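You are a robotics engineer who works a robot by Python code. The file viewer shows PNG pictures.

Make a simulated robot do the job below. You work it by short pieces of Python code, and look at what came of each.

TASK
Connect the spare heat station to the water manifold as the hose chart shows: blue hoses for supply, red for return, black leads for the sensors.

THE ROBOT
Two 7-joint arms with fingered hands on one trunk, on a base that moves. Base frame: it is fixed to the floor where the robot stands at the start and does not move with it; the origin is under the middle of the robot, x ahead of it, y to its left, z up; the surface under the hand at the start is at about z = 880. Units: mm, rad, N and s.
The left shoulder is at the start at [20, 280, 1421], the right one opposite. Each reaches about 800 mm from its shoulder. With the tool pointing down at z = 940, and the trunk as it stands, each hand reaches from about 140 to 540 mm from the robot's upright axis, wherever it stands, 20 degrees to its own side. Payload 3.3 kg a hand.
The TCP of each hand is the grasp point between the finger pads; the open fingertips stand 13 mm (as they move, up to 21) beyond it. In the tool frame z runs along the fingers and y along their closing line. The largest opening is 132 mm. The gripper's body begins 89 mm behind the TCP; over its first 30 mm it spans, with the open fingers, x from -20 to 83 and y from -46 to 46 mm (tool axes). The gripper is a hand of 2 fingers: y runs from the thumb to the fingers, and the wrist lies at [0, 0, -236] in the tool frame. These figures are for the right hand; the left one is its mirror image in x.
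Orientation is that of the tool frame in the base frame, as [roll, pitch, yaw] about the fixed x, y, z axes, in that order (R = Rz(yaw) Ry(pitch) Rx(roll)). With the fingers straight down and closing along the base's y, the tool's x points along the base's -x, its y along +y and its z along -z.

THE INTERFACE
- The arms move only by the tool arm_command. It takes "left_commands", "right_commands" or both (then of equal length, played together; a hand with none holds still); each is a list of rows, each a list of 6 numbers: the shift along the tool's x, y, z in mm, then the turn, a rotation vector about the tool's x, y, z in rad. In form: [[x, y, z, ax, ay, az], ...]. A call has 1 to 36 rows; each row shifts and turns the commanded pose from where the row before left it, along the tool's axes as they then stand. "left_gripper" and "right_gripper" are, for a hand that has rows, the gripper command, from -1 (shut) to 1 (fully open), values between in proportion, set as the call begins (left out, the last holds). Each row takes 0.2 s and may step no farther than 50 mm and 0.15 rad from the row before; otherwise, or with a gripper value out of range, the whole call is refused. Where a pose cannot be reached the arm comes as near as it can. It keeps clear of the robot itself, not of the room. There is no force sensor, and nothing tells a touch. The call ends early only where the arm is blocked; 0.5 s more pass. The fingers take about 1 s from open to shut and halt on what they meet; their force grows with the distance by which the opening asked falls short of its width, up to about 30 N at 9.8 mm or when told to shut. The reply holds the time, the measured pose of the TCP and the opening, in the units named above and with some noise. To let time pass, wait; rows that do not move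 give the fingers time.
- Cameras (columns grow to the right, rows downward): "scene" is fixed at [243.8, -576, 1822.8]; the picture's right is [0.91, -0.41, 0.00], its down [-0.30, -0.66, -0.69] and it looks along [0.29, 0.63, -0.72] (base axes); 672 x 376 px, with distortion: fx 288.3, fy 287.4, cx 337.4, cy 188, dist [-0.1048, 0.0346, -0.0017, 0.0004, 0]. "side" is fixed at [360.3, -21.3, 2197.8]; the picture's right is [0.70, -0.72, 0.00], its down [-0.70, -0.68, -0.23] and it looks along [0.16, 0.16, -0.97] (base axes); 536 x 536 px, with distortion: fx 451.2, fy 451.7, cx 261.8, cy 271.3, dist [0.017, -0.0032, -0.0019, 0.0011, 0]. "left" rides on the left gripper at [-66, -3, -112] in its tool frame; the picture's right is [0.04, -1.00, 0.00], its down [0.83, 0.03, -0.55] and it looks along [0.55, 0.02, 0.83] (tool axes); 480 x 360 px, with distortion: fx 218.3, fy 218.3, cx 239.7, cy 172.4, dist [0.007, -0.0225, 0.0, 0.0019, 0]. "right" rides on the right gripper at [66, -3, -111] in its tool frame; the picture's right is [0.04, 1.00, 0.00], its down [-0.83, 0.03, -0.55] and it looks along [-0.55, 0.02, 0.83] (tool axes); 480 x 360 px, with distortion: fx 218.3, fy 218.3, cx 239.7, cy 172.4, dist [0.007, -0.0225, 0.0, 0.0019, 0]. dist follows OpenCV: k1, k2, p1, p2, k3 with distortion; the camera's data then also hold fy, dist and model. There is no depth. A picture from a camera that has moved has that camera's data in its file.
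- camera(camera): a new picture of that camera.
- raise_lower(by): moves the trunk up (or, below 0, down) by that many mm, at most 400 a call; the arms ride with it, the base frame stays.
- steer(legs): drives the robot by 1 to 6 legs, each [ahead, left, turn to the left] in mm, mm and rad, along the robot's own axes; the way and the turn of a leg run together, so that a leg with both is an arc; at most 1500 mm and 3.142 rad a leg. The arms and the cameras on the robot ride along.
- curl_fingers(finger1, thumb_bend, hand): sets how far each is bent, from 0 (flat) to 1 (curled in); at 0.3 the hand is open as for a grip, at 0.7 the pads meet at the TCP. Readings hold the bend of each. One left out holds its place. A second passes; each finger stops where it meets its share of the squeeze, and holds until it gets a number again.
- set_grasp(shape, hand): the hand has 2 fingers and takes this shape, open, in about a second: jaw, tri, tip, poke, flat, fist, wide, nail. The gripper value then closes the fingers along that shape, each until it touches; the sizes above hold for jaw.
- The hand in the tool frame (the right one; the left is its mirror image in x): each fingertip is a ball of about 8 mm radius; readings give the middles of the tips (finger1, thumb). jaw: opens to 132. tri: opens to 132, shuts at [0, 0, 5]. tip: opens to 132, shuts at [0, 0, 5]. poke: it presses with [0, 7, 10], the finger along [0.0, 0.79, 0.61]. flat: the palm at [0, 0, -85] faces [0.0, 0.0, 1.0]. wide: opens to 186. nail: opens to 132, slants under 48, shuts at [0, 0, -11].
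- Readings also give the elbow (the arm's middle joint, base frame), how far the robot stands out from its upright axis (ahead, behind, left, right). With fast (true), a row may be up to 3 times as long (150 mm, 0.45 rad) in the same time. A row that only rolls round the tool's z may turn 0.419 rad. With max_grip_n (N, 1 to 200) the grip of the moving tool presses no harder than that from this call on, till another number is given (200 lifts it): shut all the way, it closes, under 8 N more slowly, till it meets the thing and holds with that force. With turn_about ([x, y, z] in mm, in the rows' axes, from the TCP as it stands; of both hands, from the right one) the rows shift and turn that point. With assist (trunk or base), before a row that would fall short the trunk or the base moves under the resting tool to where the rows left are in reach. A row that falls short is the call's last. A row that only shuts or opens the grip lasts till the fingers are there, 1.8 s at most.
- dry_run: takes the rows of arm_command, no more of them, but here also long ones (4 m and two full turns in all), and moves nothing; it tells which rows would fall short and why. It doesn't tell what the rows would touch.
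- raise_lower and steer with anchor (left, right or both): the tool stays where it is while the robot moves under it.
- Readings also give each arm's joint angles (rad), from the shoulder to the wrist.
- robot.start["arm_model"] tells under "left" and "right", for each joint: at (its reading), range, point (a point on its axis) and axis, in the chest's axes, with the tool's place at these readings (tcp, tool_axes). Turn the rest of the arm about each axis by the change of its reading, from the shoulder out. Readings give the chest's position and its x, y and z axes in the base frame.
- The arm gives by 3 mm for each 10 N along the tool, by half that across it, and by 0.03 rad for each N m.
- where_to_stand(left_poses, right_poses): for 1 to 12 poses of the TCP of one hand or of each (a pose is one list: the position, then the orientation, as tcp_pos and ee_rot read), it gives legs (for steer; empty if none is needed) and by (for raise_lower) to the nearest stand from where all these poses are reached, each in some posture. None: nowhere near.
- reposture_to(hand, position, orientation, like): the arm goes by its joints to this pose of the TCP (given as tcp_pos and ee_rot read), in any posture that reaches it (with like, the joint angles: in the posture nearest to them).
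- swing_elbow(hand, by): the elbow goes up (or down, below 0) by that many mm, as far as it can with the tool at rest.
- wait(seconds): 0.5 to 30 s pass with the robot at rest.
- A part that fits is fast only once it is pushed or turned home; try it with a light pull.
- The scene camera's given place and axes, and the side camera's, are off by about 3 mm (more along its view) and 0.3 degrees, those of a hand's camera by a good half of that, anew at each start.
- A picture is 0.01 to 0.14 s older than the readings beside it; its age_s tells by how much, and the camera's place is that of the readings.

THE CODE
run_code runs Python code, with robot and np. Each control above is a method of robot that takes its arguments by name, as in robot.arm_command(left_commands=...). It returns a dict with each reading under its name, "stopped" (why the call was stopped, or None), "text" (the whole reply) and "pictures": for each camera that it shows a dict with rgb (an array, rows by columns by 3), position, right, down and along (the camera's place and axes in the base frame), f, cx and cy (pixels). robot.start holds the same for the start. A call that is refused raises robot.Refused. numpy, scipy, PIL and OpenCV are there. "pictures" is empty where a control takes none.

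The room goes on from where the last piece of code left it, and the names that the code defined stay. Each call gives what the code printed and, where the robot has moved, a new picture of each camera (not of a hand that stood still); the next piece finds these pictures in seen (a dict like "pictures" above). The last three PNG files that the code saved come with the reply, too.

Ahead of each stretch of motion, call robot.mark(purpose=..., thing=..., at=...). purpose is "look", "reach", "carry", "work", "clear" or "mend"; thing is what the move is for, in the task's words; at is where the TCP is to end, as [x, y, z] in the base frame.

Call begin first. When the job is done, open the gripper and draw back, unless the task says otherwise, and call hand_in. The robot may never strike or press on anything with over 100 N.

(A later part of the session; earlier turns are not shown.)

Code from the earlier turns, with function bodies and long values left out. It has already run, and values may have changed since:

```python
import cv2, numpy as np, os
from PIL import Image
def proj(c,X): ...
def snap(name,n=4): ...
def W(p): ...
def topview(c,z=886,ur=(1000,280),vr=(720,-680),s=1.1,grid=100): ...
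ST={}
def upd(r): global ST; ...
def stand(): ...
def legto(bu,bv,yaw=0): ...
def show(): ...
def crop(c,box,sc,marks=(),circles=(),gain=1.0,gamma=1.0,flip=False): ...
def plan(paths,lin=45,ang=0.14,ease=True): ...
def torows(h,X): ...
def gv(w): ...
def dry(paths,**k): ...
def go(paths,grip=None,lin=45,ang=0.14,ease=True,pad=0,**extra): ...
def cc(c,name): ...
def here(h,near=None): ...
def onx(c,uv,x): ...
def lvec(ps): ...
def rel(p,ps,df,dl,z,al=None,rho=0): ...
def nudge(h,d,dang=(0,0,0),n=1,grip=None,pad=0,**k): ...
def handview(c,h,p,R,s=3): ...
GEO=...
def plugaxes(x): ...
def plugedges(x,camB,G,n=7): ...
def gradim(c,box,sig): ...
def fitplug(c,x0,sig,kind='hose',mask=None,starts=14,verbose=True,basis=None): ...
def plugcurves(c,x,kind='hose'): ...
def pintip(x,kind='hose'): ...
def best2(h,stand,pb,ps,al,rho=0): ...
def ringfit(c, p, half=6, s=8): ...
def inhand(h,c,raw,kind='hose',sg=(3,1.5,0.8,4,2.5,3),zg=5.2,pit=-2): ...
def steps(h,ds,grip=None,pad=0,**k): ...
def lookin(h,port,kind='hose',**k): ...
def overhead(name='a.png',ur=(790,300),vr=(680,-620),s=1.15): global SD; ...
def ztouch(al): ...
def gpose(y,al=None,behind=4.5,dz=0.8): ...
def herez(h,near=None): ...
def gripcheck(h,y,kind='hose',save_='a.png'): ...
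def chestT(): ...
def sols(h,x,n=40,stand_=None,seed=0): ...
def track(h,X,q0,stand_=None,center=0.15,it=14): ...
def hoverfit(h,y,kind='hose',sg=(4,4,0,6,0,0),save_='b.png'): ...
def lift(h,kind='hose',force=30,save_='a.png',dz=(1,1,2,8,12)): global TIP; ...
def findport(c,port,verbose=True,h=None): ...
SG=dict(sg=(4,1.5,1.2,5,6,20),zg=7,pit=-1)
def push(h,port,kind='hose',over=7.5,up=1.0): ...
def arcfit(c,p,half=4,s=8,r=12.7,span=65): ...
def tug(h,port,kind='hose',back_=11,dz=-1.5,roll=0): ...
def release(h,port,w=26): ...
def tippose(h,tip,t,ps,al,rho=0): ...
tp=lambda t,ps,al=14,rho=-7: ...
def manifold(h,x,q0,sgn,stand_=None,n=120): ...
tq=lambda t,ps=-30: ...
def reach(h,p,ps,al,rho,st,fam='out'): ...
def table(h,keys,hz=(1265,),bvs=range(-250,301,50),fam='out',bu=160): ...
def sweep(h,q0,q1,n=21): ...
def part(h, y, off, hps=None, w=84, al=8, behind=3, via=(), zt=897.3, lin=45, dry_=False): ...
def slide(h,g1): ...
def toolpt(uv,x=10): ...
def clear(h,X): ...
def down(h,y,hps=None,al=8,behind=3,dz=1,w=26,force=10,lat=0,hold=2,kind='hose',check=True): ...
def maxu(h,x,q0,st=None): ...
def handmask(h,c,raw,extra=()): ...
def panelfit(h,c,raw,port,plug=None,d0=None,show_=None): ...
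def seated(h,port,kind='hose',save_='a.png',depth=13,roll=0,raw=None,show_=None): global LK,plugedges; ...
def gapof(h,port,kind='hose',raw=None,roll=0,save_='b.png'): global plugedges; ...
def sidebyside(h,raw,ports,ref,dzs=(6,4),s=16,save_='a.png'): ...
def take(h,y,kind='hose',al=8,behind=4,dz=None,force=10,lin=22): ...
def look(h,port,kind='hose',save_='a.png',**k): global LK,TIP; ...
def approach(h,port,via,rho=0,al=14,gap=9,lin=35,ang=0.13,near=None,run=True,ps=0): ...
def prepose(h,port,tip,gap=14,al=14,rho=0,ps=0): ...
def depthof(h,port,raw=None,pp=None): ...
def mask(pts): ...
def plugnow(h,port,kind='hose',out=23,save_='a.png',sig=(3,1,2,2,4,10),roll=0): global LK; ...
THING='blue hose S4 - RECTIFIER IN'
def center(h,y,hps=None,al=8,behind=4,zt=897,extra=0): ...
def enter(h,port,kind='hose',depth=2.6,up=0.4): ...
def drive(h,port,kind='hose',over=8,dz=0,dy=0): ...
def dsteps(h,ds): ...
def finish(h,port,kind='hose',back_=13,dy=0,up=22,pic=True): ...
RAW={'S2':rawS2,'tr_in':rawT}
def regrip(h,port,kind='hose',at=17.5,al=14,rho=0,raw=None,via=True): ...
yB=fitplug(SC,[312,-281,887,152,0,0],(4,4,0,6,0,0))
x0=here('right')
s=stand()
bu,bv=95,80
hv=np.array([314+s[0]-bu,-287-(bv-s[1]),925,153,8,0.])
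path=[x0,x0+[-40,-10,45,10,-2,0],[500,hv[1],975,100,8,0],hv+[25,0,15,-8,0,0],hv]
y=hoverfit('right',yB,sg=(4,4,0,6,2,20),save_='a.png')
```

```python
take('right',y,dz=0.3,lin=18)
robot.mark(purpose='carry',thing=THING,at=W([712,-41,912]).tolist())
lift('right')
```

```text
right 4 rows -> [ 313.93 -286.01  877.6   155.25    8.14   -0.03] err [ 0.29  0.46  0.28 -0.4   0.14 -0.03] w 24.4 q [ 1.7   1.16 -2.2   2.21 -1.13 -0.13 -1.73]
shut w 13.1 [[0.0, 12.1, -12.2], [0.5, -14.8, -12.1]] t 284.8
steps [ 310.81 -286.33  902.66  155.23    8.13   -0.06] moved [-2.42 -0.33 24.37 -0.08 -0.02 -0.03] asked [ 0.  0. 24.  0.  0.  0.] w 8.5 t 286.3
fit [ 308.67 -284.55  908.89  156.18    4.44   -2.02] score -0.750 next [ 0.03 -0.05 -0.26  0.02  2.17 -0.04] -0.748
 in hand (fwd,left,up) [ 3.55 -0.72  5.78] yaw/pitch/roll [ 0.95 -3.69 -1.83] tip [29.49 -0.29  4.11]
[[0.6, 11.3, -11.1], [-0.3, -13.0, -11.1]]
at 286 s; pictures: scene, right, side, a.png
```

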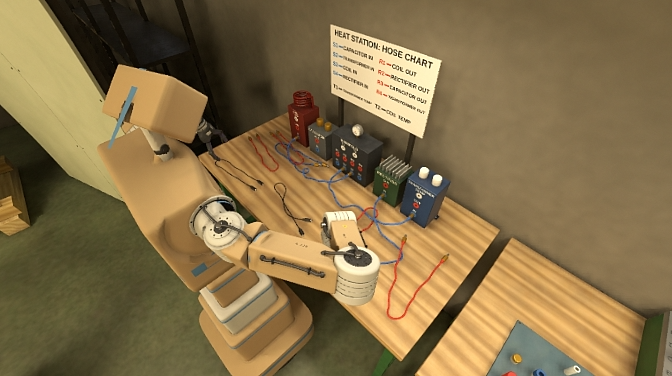

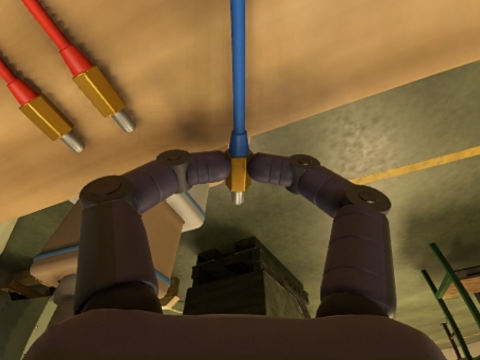

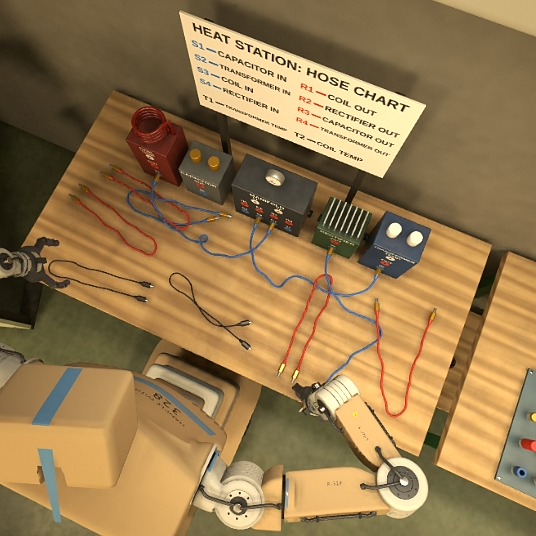

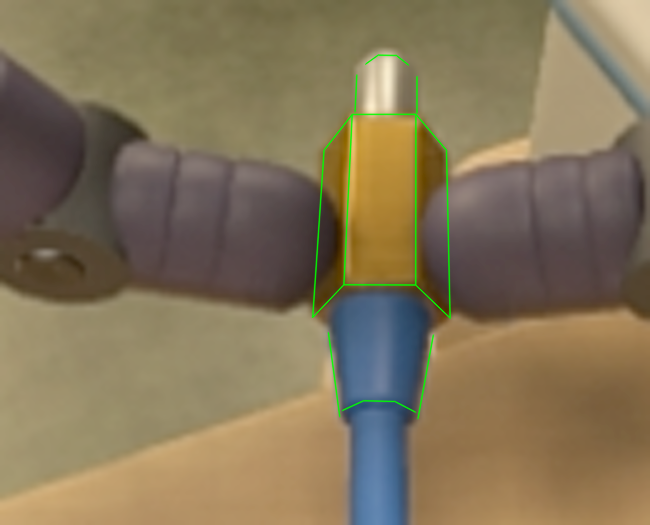

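```python
x0=herez('right',155)
path=[x0,[325,-280,945,145,9,0],[380,-225,958,110,10,0],[440,-175,958,70,11,3]]
r=dry({'right':path},lin=35,ang=0.135)
if 'every row' in r['text']:
    go({'right':path},lin=35,ang=0.135);upd(robot.steer(legs=[legto(157,145)]));print(stand())
    raw=snap('right',3);y=inhand('right',cc(raw,'right'),raw,**SG)
    if approach('right','S4',[[570,-60,955,25,12,8],[645,-42,942,0,13,15]],near=70,al=13,rho=16,gap=6): d=look('right','S4')
overhead('b.png',(790,300),(250,-620),1.6)
```

```text
13 rows: every row is in reach
right fingertips at the last pose, as now bent (base frame): [[463.0, -14.0, 969.0], [488.0, -14.0, 968.0]]
right 13 rows -> [ 442.69 -173.93  958.6    70.36   10.96    2.73] err [ 2.69  1.07  0.6   0.36 -0.04 -0.27] w 5.9 q [ 1.78  0.86 -1.91  2.05 -1.15  0.08 -0.04]
[158.96 139.04  -0.16]
fit [ 503.94 -118.16  964.8    69.81   10.58    2.27] score -0.783 next [ 0.03 -0.03  0.04  0.06 -0.06  0.29] -0.783
 in hand (fwd,left,up) [ 2.71 -0.61  6.42] yaw/pitch/roll [ 0.36 -0.38 -0.42] tip [28.71 -0.45  6.24]
13 rows; clearance 21; every row is in reach
right 13 rows -> [715.55 -36.74 907.6   -0.1   13.    15.97] err [ 1.4   0.41  0.13 -0.1   0.   -0.03] w 5.7 q [ 1.5   0.29 -1.82  0.92 -0.95  0.18  0.72]
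fit [716.97 -39.46 914.11  -2.81  11.07  16.64] score -0.713 next [-0.06 -0.03  0.06  0.03 -0.05  0.01] -0.713
 in hand (fwd,left,up) [ 3.09 -0.71  6.67] yaw/pitch/roll [ 0.46 -1.61  0.43] tip [29.08 -0.5   5.94]
panel shift [ 0.55  0.86 -1.26] pts 103 rings 4
tip->port [ 6.7   0.17 -0.07] plug yaw/pitch [-2.81 11.07]
at 295 s; pictures: scene, right, left, side, a.png, b.png
```

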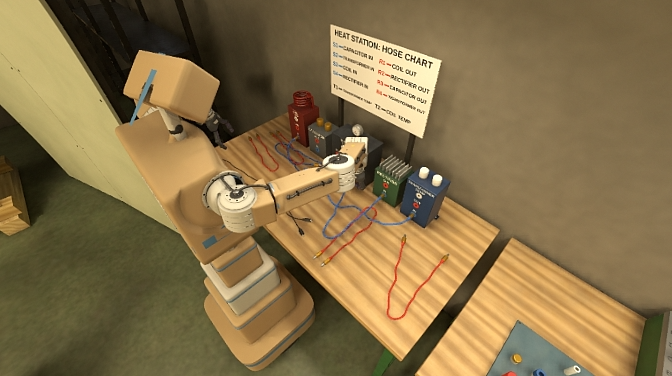

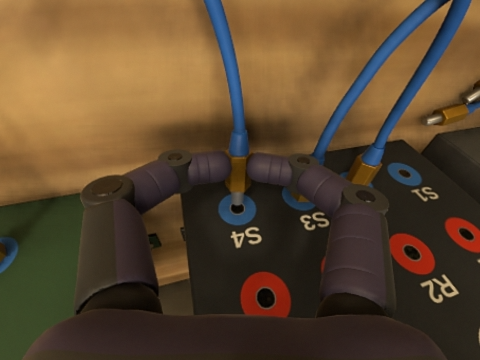

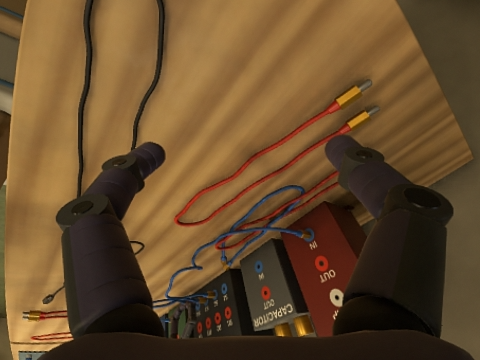

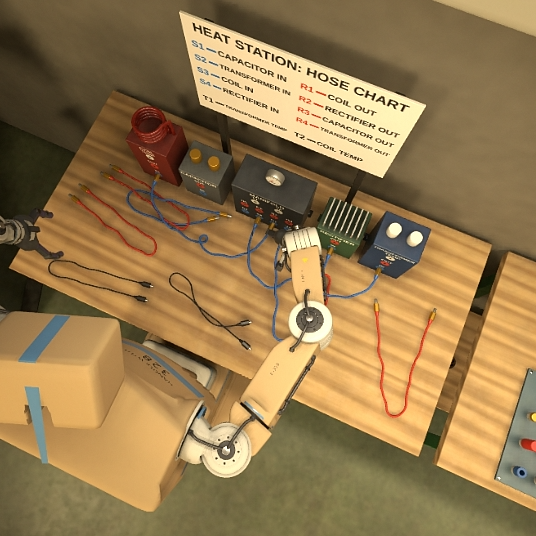

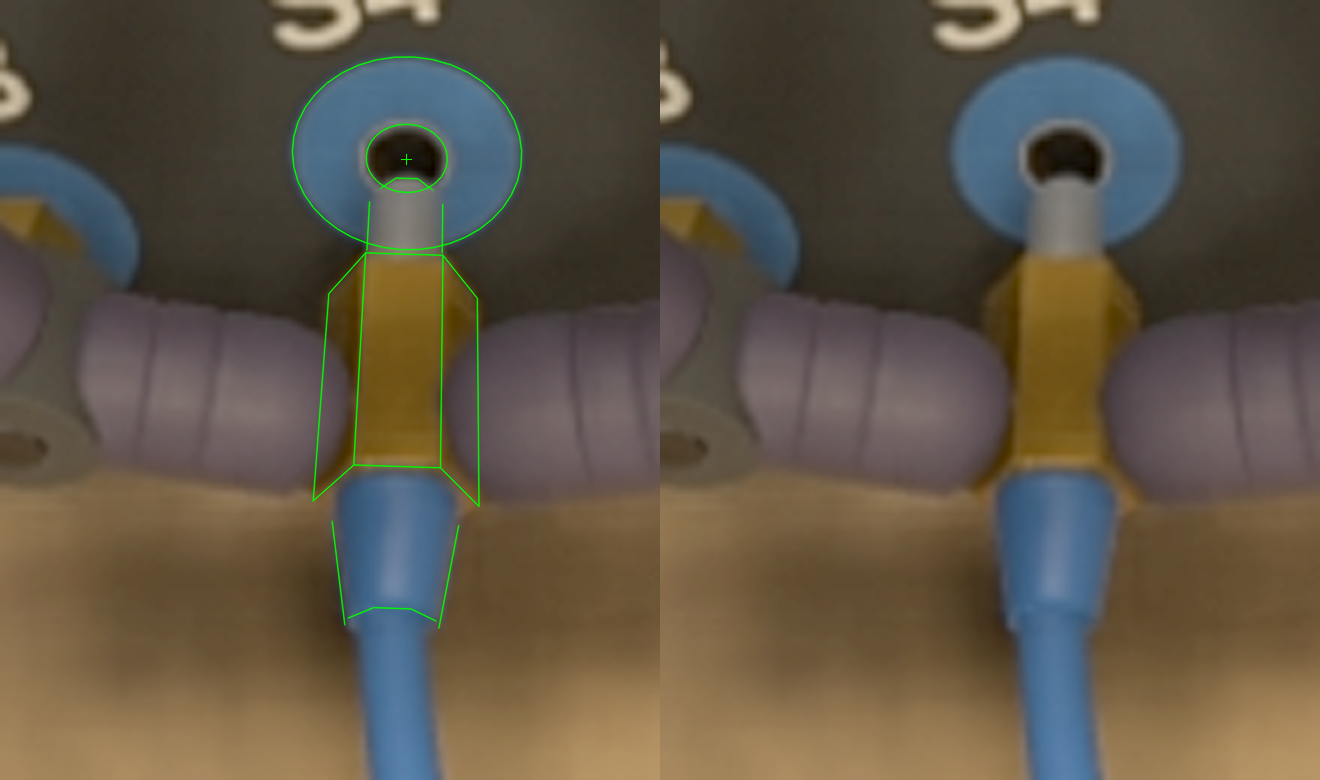

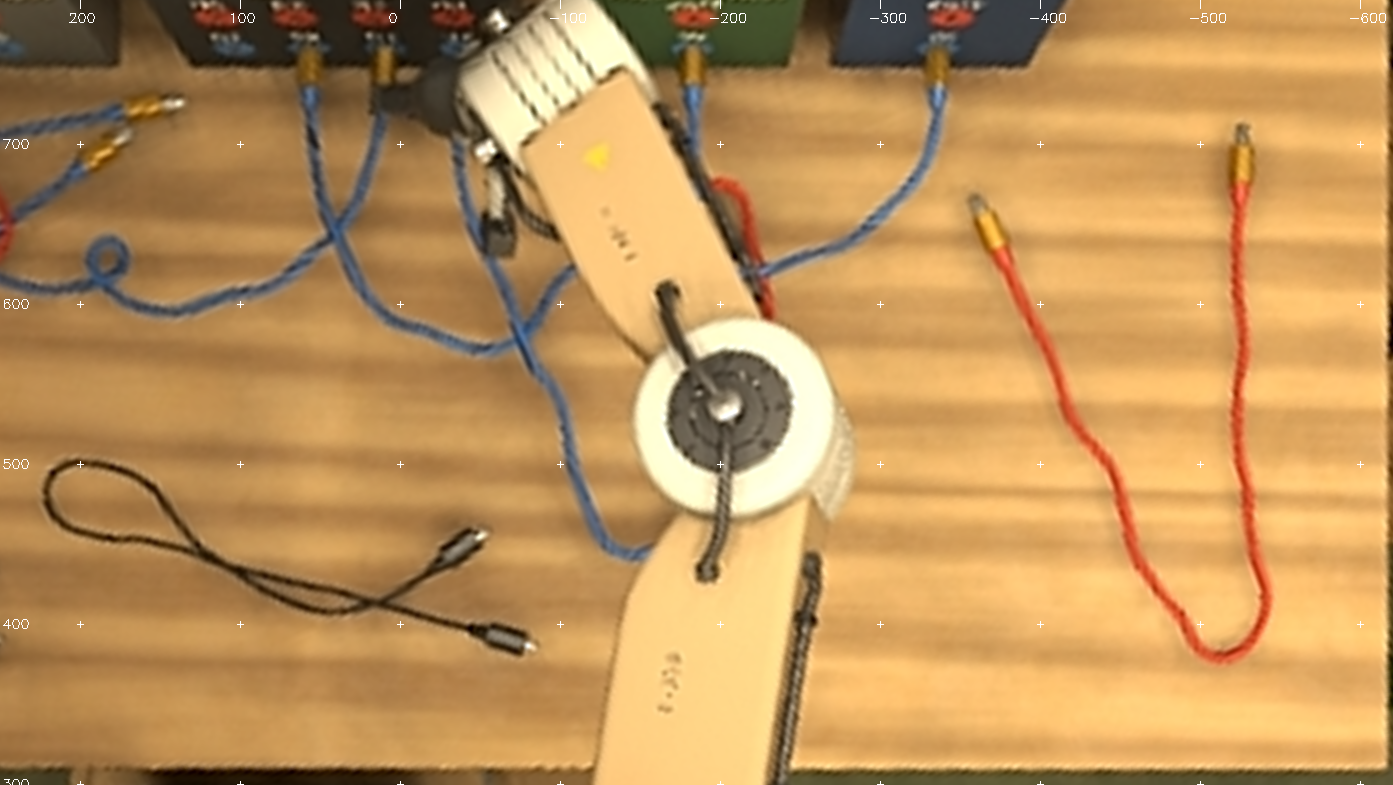

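```python
def enter(h,port,kind='hose',depth=2.6,up=1.2,dal=0):
    y,pp,d=LK['y'],LK['pp'],LK['d'];x=here(h);rho=np.radians(x[5]);rise=pp[2]-y[2]+up*np.cos(rho);lat=pp[1]-y[1]-up*np.sin(rho);f=max(d[0]-1.5,0)
    robot.mark(purpose='work',thing='push the plug into '+port,at=W(x[:3]+[d[0]+GEO[kind]['Lp'],lat,rise]).tolist())
    z0=d[2]-0.3;ds=[(f*.7,d[1]*.85,z0*.85),(f*.3,d[1]*.15,z0*.15),(d[0]-f+depth*.5,0,0),(depth*.5,0,0.3)]+[(dal*.06,(lat-d[1])/2,(rise-z0-.3)/2,0,dal/2,0)]*2
    steps(h,ds,max_grip_n=30)
    return plugnow(h,port,kind,out=GEO[kind]['Lb']/2+GEO[kind]['Lp']-2.5,roll=y[5],sig=(2,1,1.5,2,3,6))
enter('right','S4',dal=-1.5,up=1.4)
```

```text
steps [722.43 -35.52 912.36   0.08  11.41  16.05] moved [ 6.96  1.27  4.97  0.16 -1.59  0.04] asked [ 9.12 -1.46  6.27  0.   -1.5   0.  ] w 4.9 t 296.5
panel shift [ 1.22  2.7  -0.36] pts 105 rings 5
fit [723.94 -38.48 918.51  -0.88   3.46  14.98] score -0.670 next [ 0.01  0.01  0.02 -0.   -0.01  0.33] -0.669
tip-port [ 0.07 -0.17  0.13] TCP-port [-27.39   3.18  -7.58] w 4.9
at 297 s; pictures: scene, right, side, a.png
```

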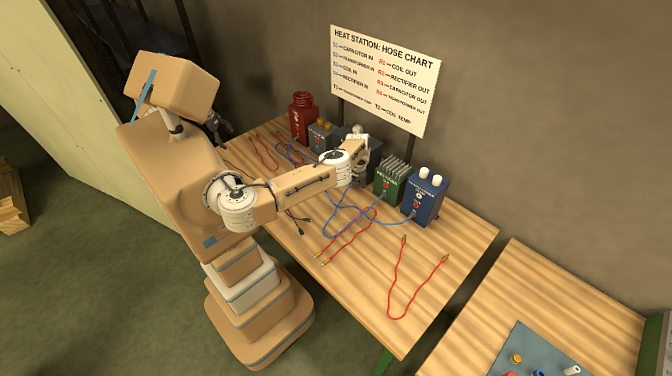

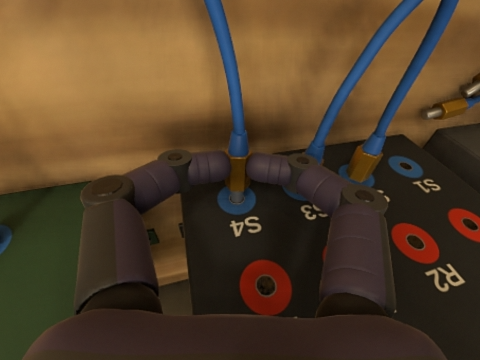

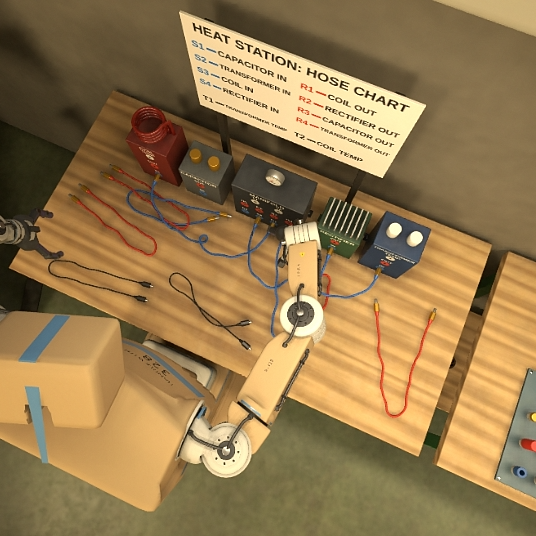

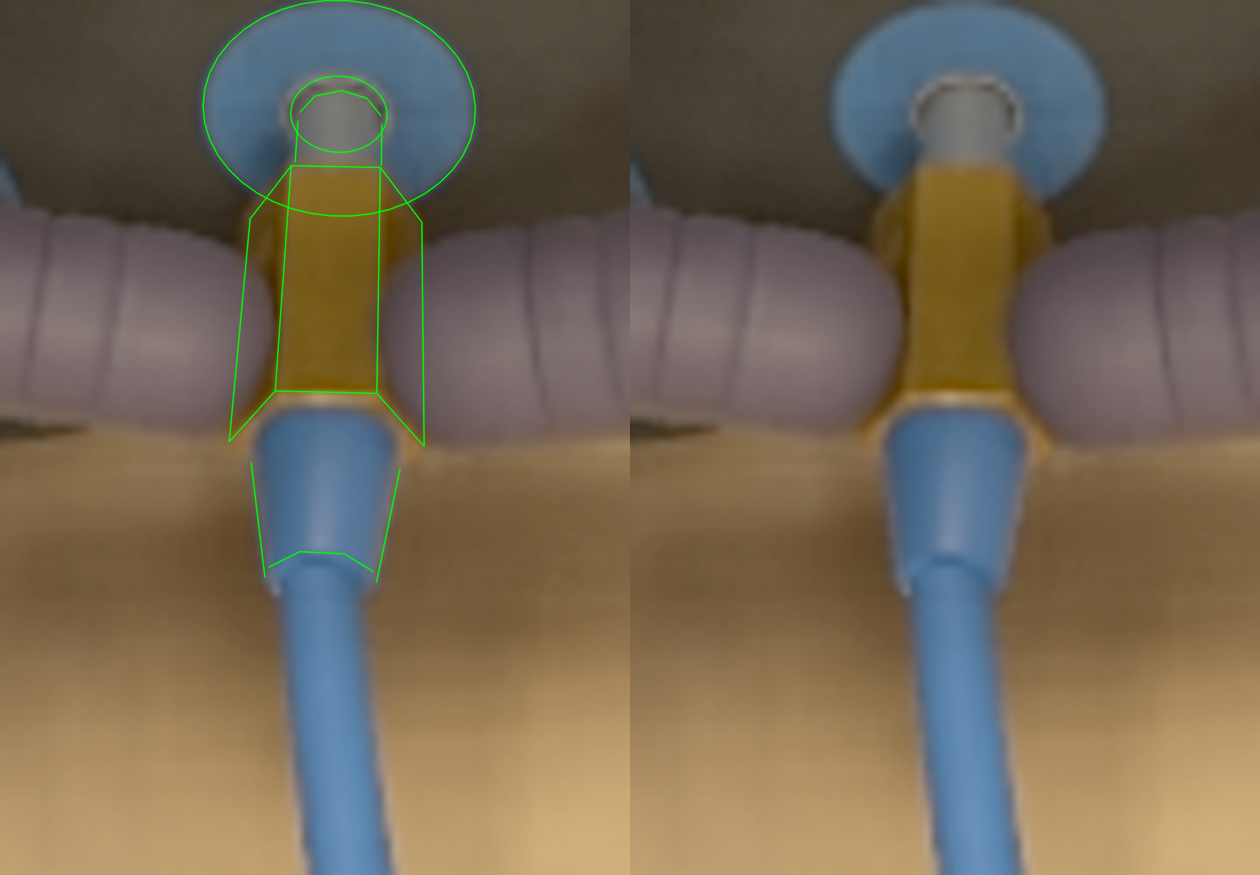

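```python
steps('right',[(-.2,-.3,.8,0,-.8,0),(-.2,-.2,.7,0,-.8,0),(1.5,0,0),(2,0,0)])
plugnow('right','S4',out=22,roll=15,sig=(2,1,1.5,2,3,6))
```

```text
steps [723.68 -38.09 915.49  -0.14   9.58  15.95] moved [ 1.26 -2.57  3.13 -0.22 -1.83 -0.09] asked [ 3.1 -0.5  1.5  0.  -1.6  0. ] w 4.1 t 297.6
panel shift [0.34 0.94 0.25] pts 115 rings 4
fit [726.37 -40.1  919.77   0.6    1.81  16.77] score -0.678 next [ 0.05  0.   -0.04 -0.01  0.04  0.13] -0.678
tip-port [3.41 0.63 0.05] TCP-port [-25.26   2.36  -5.06] w 4.1
at 298 s; pictures: scene, side, a.png
```

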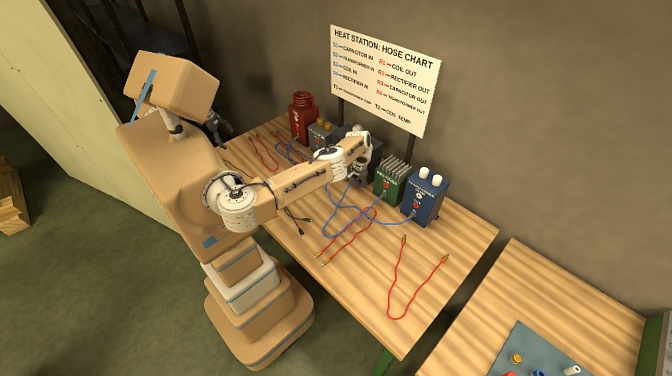

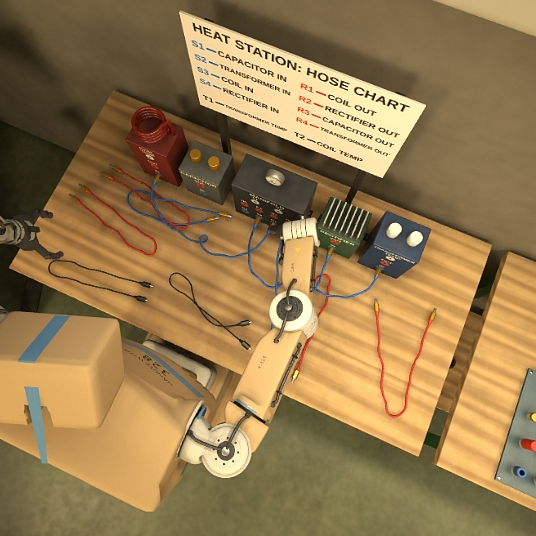

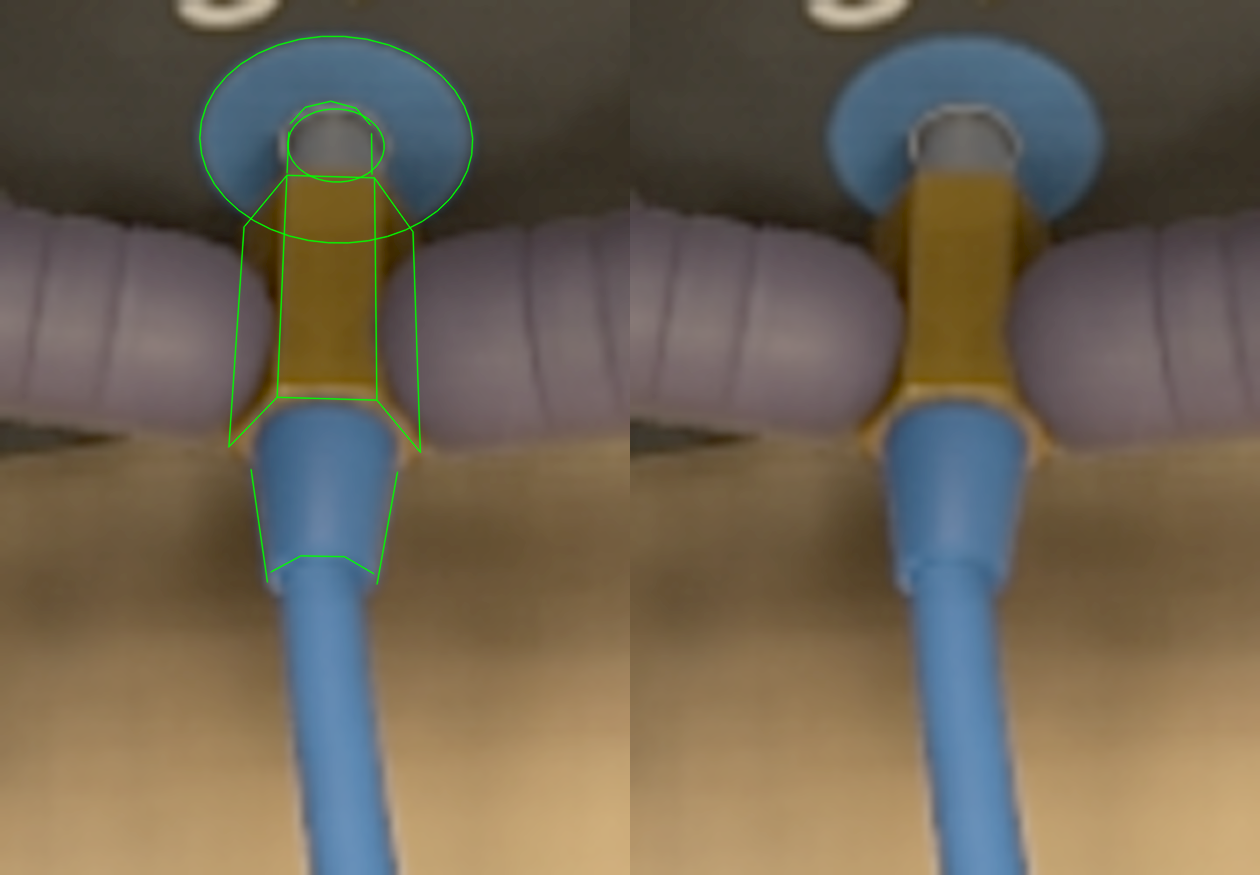

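```python
if dsteps('right',[(3,0,-.1)]*5): drive('right','S4',over=4.5,dz=-0.7,dy=0.2)
print(ST['chest position'],np.array(ST['right_joint angles']))
```

```text
every row is in reach
steps [734.19 -38.16 915.35  -0.34   9.12  16.14] moved [10.51 -0.07 -0.14 -0.21 -0.46  0.18] asked [15.09  0.2  -0.7   0.    0.    0.  ] w 4.7 t 298.9
panel shift [ 0.62  0.82 -0.61] pts 146 rings 4
fit [736.41 -40.03 918.89  -0.16   0.76  15.46] score -0.624 next [ 0.05 -0.08 -0.02 -0.1  -0.01 -0.98] -0.624
tip-port [13.19  0.48 -0.45] TCP-port [-15.03   2.42  -4.34] w 4.7
S4 cone starts 25.4 mm from the panel [25.4 25.4 25.3]
[99.5, 188.2, 1271.9] [ 1.51  0.   -2.21  0.36 -0.88  0.7   0.71]
at 299 s; pictures: scene, right, side, a.png
```

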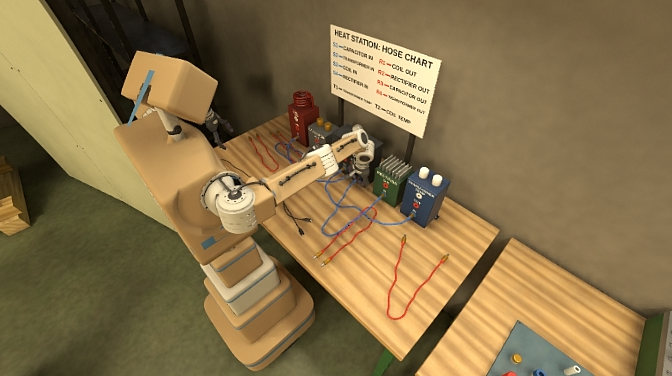

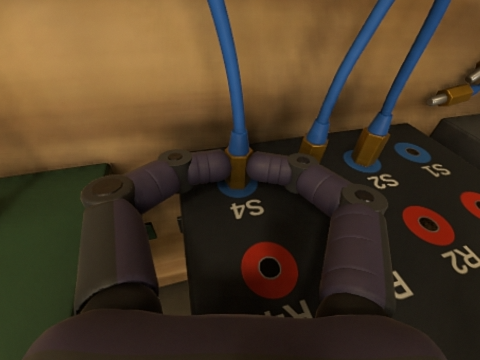

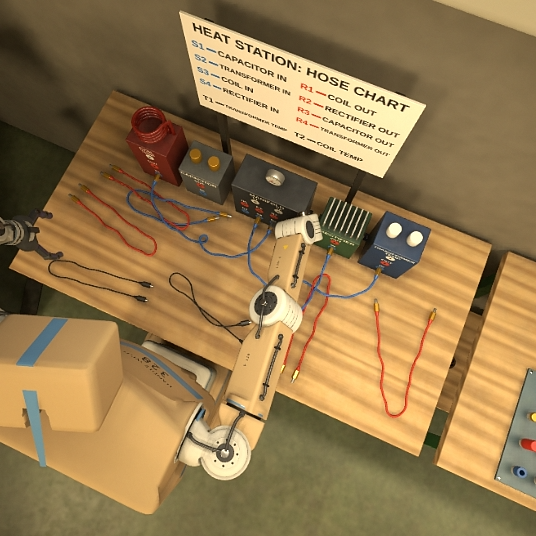

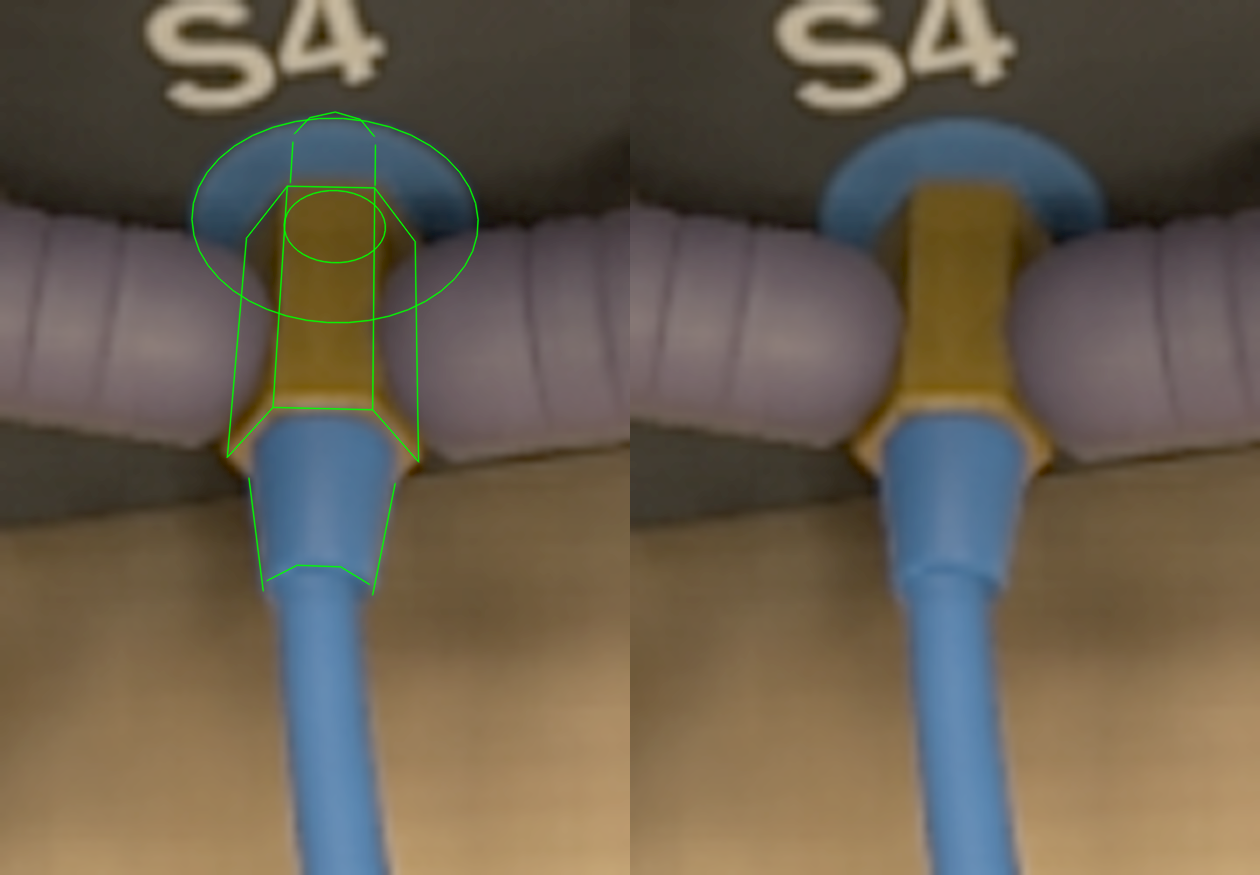

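```python
finish('right','S4',back_=13,dy=-5,up=24)
sidebyside('right',RAW['S4'],['S2','S3','S4'],'S4',dzs=(6,))
overhead('b.png',(790,300),(680,-420),1.35)
```

```text
steps [733.65 -38.62 914.01  -0.08  10.37  15.95] moved [-0.54 -0.46 -1.34  0.26  1.25 -0.19] asked [-13.   0.  -1.   0.   0.   0.] w 6.8 t 300.0
steps [704.33 -44.69 937.29  -0.17  10.    15.77] moved [-29.32  -6.07  23.28  -0.09  -0.37  -0.19] asked [-24.  -5.  24.   0.   0.   0.] w 26.2 t 302.1
panel shift [ 1.38  1.68 -1.36] pts 109 rings 3
S4 cone starts 25.5 mm from the panel [25.5 25.5 25.5]
panel shift [ 1.38  1.68 -1.36] pts 109 rings 3
panel shift [ 1.38  1.68 -1.36] pts 109 rings 3
at 302 s; pictures: scene, right, side, a.png, b.png
```

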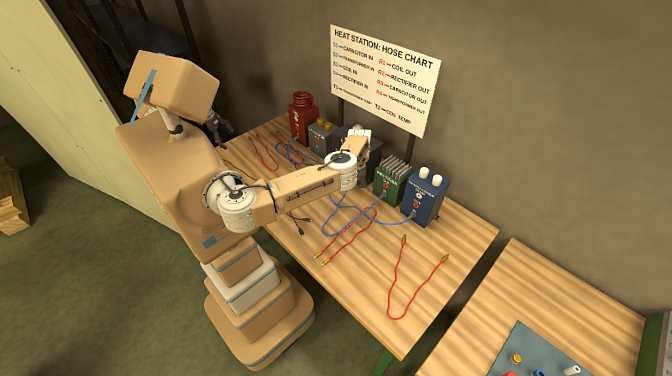

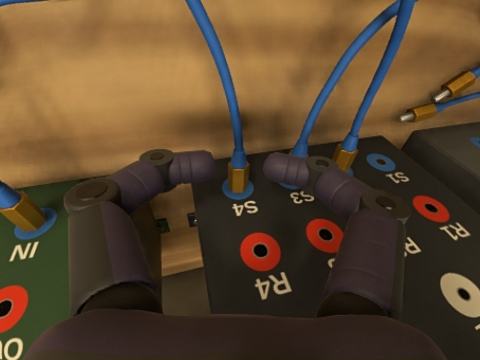

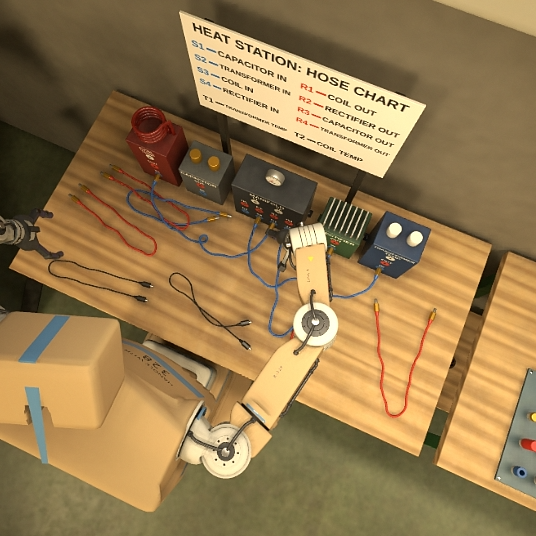

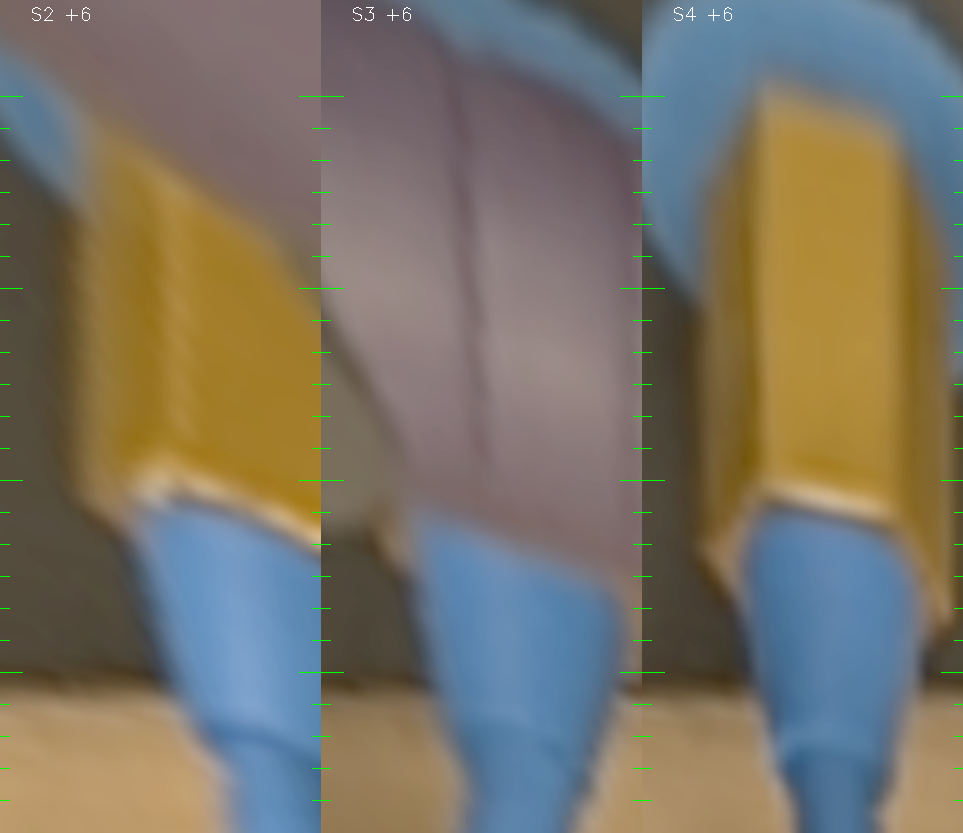

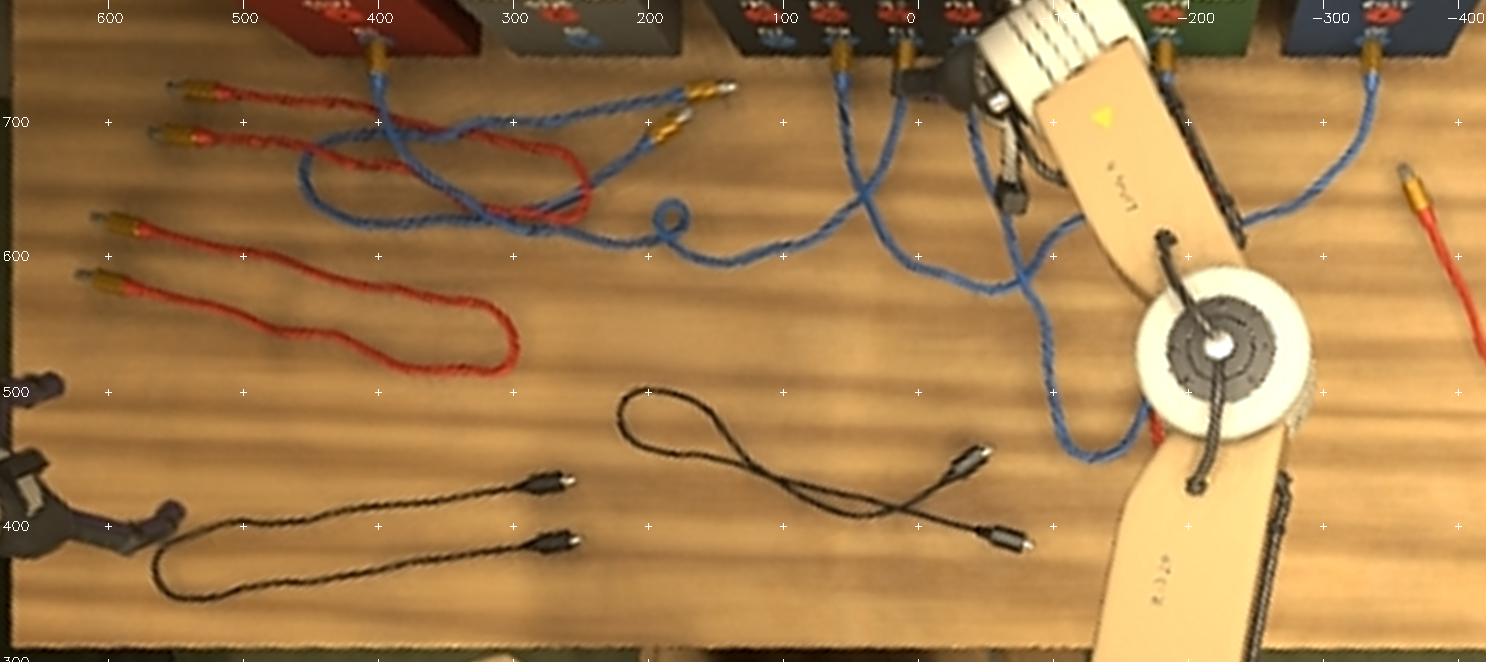

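```python
L=cc(snap('left',10),'left');SD=cc(snap('side',14),'side');SC=cc(snap('scene',10),'scene')
g=lambda im:np.clip(255*(im/255.)**0.7,0,255).astype(np.uint8)
Image.fromarray(np.vstack([g(topview(L,885,(750,590),(570,120),3.2)),topview(SD,885,(750,590),(570,120),3.2)])).save('a.png')
u,v=proj(L,W([670,380,885])).astype(int);Image.fromarray(crop(L,(u-75,v-45,u+75,v+55),9,gamma=0.7,flip=True)).save('b.png')
```

```text
at 302 s; pictures: a.png, b.png
```

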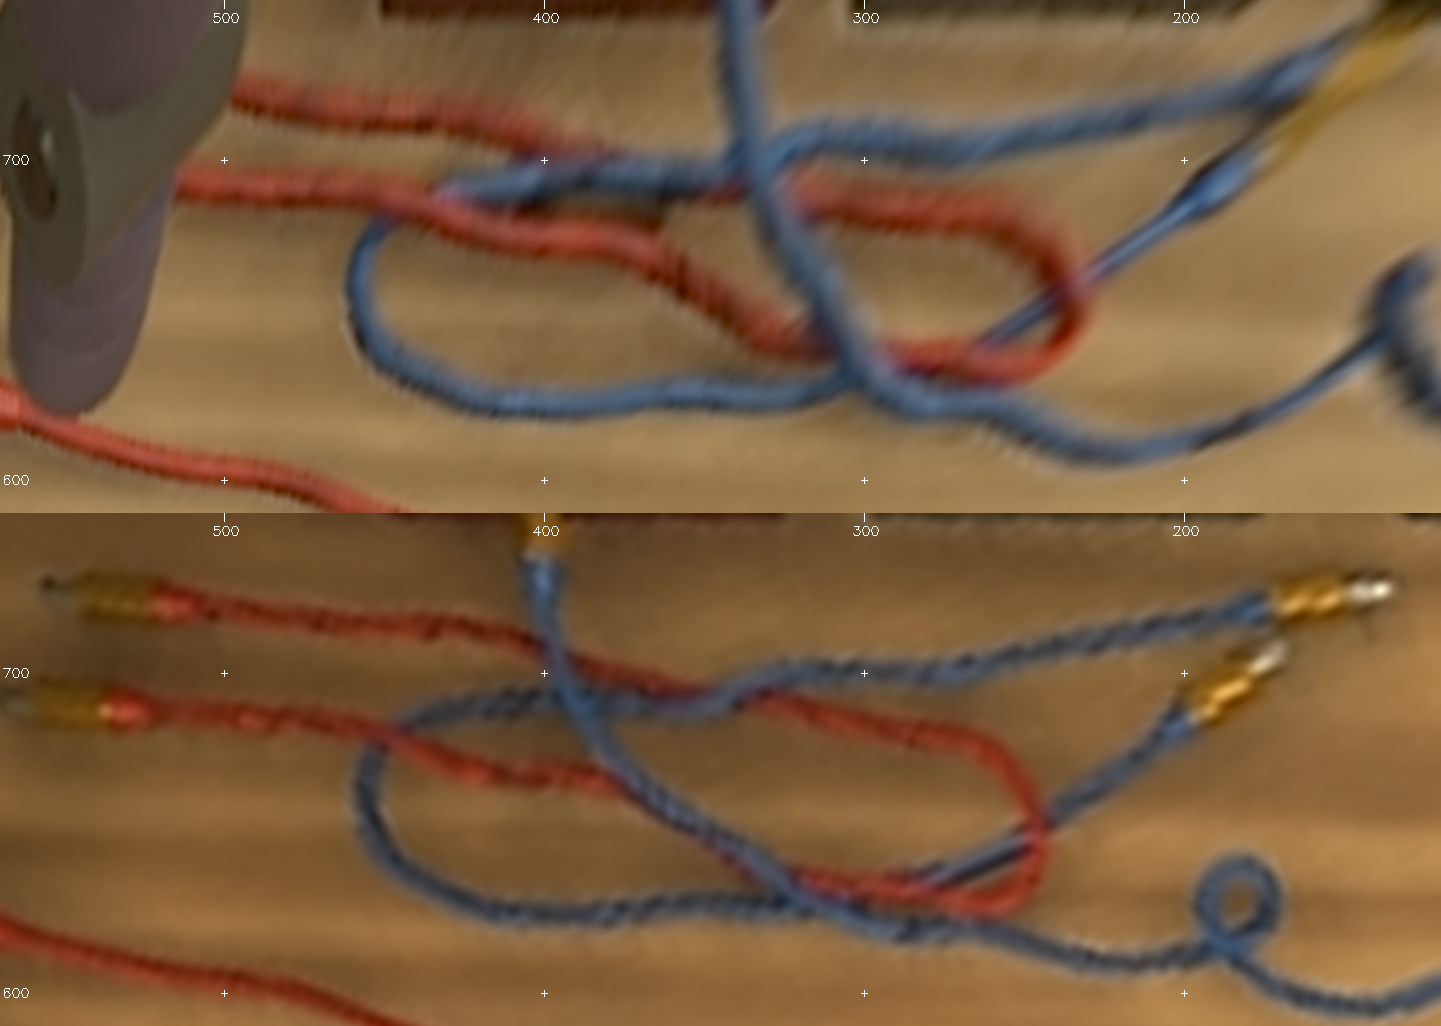

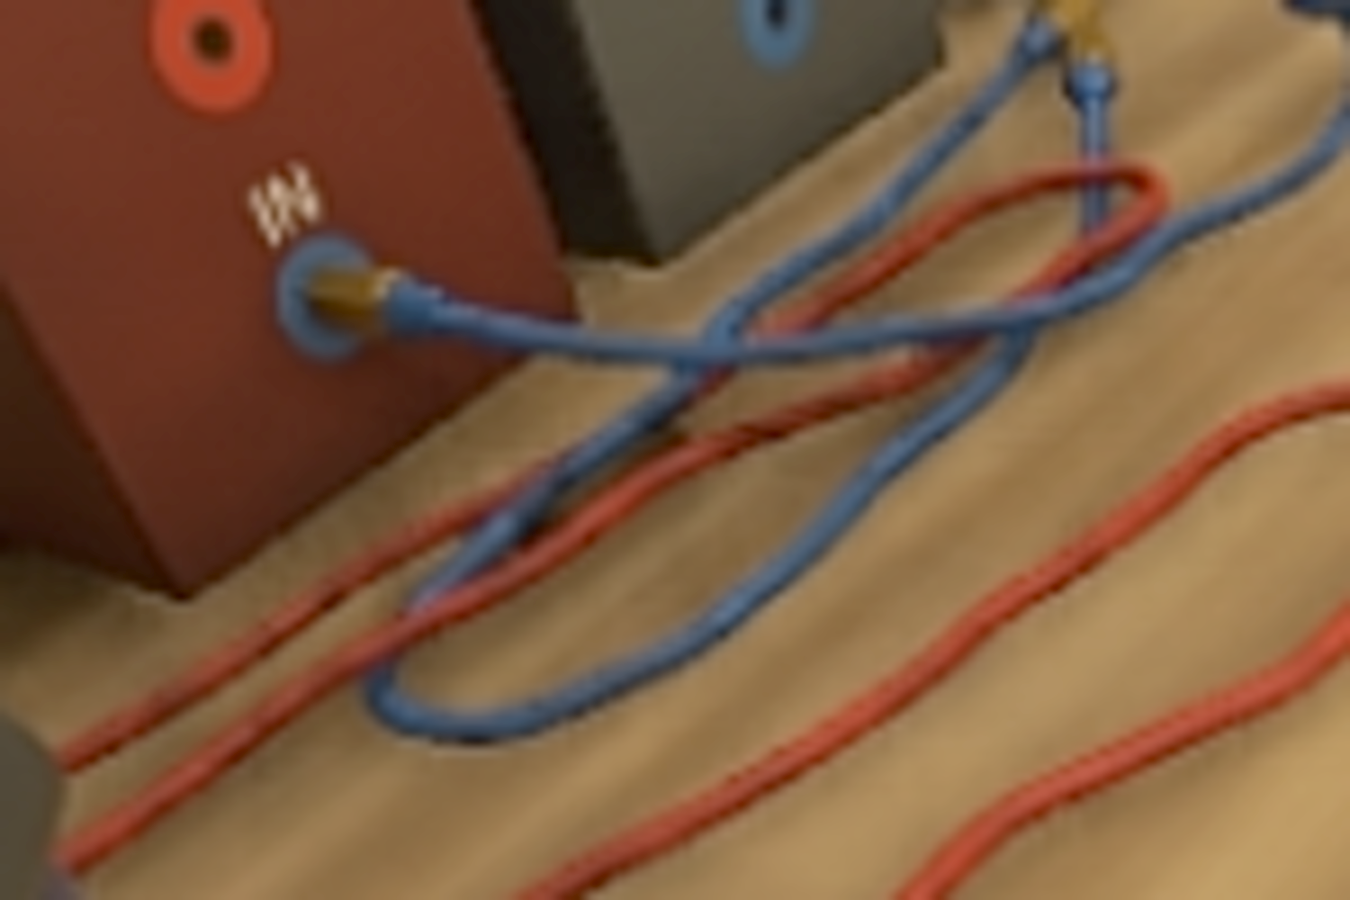

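```python
keys={'P2 start':([645,190,897],-62,8,-6),'P2':([664,172,878],-70,8,0),'cap_in':([746,237,914],0,9,0),'P1':([676,158,878],-94,8,0),'S1':([746,97,914],0,10,-16),
'RB a':([627,593,878],78,8,0),'RB b':([583,603,878],78,8,0),'R3':([746,5,969],0,6,0),'cap_out':([746,237,969],0,6,0),'RA':([690,540,878],87,8,0),'coil_out':([746,387,969],0,6,0),'R1':([746,97,969],0,6,-16)}
table('left',keys,(1272,),range(-280,201,40));table('left',keys,(1272,),range(-280,201,40),fam='down');show()
```

```text
chest 1272      -280  -240  -200  -160  -120   -80   -40     0    40    80   120   160   200
P2 start          -  0.22  0.27  0.26  0.27  0.28  0.28  0.29  0.29  0.29  0.25  0.10     -
P2             0.16  0.36  0.29  0.29  0.30  0.30  0.30  0.29  0.29  0.27  0.11     -     -
cap_in            -     -     -     -     -  0.00  0.01     -     -     -     -     -     -
P1                -  0.00  0.18  0.34  0.36  0.35  0.38  0.31  0.15     -     -     -     -
S1                -  0.07  0.21  0.32  0.36  0.34  0.24  0.07     -     -     -     -     -
RB a              -     -     -     -     -     -     -     -  0.34  0.21  0.20  0.20  0.19
RB b              -     -     -     -     -     -  0.07  0.26  0.23  0.22  0.21  0.20  0.19
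R3                -     -     -     -     -     -     -     -     -     -     -     -     -
cap_out           -     -     -     -     -     -     -     -     -     -     -     -     -
RA                -     -     -     -     -     -     -     -     -     -     -     -  0.01
coil_out          -     -     -     -     -     -     -     -     -     -     -     -     -
R1                -     -     -  0.05  0.09  0.08  0.02     -     -     -     -     -     -
chest 1272      -280  -240  -200  -160  -120   -80   -40     0    40    80   120   160   200
P2 start       0.27  0.29  0.15  0.02  0.00  0.01  0.02  0.05  0.09  0.13  0.16  0.12  0.02
P2             0.30  0.32  0.21  0.25  0.21  0.20  0.23  0.27  0.26  0.23  0.17  0.07     -
cap_in            -     -  0.20  0.39  0.42  0.45  0.47  0.44  0.36  0.27  0.13     -     -
P1                -  0.21  0.27  0.31  0.27  0.27  0.31  0.36  0.28  0.19  0.07     -     -
S1             0.23  0.37  0.40  0.43  0.45  0.40  0.33  0.25  0.13     -     -     -     -
RB a              -     -     -     -     -     -     -  0.43  0.49  0.34  0.21  0.15  0.11
RB b              -     -     -     -     -  0.17  0.47  0.45  0.25  0.15  0.10  0.06  0.03
R3             0.37  0.37  0.36  0.27  0.14     -     -     -     -     -     -     -     -
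cap_out           -     -  0.17  0.35  0.36  0.37  0.37  0.37  0.34  0.25     -     -     -
RA                -     -     -     -     -     -     -     -  0.26  0.40  0.44  0.49  0.45
coil_out          -     -     -     -     -     -  0.27  0.35  0.36  0.37  0.37  0.36  0.32
R1                -  0.32  0.33  0.34  0.35  0.34  0.30  0.21     -     -     -     -     -
t 302.1 stand [158.84 138.98  -0.16] chest [102.9, 190.3, 1272.4]
left [446.41 541.89 991.9  -50.33  14.93  11.78] w 93.3 q [ 0.49  1.54 -0.38  2.48 -1.4  -0.16  0.01] tips [[0.0, 55.6, 5.2], [0.5, -55.5, 5.0]]
right [704.26 -45.5  936.9   -0.14  10.07  15.95] w 26.2 q [ 1.54  0.32 -1.73  0.93 -1.1   0.18  0.68] tips [[-0.6, 21.2, -9.9], [0.5, -21.3, -11.7]]
at 302 s; pictures: none, as the robot has not moved
```

```python
THING='blue hose S1 - CAPACITOR IN';CURH='left'
yP1=fitplug(SD,[724,160,887,-82,0,0],(3,3,0,5,0,0));yP2=fitplug(SD,[694,187,887,-55,0,0],(3,3,0,5,0,0))
s=stand();dv=s[1]+55
xr=here('right');xl=here('left',-50)
pr=[xr,xr+[-35,-12,50,5,0,-4],[570,-160,1015,55,12,0]]
pl_=[xl,[560,470,985,-55,10,3],[646,190+dv,950,-62,8,-6]]
r=dry({'right':pr,'left':pl_})
if 'every row' in r['text']:
    robot.mark(purpose='reach',thing=THING,at=W([664,172,880]).tolist())
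    go({'right':pr,'left':pl_},grip={'left':gv(84)});upd(robot.steer(legs=[legto(160,-55)]));show()
    L=cc(snap('left',6),'left');Image.fromarray(crop(L,(0,20,480,320),3,[],plugcurves(L,yP1)+plugcurves(L,yP2),gamma=0.7,flip=True)).save('a.png')
```

```text
fit [721.75 159.68 887.   -80.37   0.     0.  ] score -0.736 next [ 0.05  0.02  0.   -0.01  0.    0.  ] -0.736
fit [692.82 187.75 887.   -51.85   0.     0.  ] score -0.711 next [ 0.17 -0.59  0.    1.    0.    0.  ] -0.710
9 rows: every row is in reach
left fingertips at the last pose, as now bent (base frame): [[438.0, 541.0, 950.0], [512.0, 623.0, 938.0]]
right fingertips at the last pose, as now bent (base frame): [[570.0, 49.0, 1025.0], [610.0, 38.0, 1027.0]]
right 9 rows -> [ 570.67 -160.6  1016.1    55.03   12.15    0.2 ] err [ 0.67 -0.6   1.1   0.03  0.15  0.2 ] w 26.2 q [ 1.92  0.86 -1.9   1.83 -1.23  0.2   0.02]
left 9 rows -> [646.62 386.53 948.3  -62.07   8.06  -5.88] err [ 0.62  2.55 -1.7  -0.07  0.06  0.12] w 83.7 q [ 1.68  0.41 -1.93  1.07 -1.23  0.38 -0.36]
t 307.2 stand [159.58 -49.88   0.01] chest [171.6, 11.0, 1271.6]
left [646.97 198.34 949.   -61.91   8.12  -5.93] w 83.7 q [ 1.68  0.41 -1.93  1.07 -1.23  0.38 -0.37] tips [[-1.0, 50.0, 5.2], [0.7, -50.1, 4.5]]
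right [ 573.24 -348.53 1015.6    55.29   12.09    0.31] w 26.2 q [ 1.92  0.87 -1.9   1.83 -1.24  0.2   0.02] tips [[-0.6, 21.2, -9.9], [0.5, -21.3, -11.7]]
at 307 s; pictures: scene, right, left, side, a.png
```

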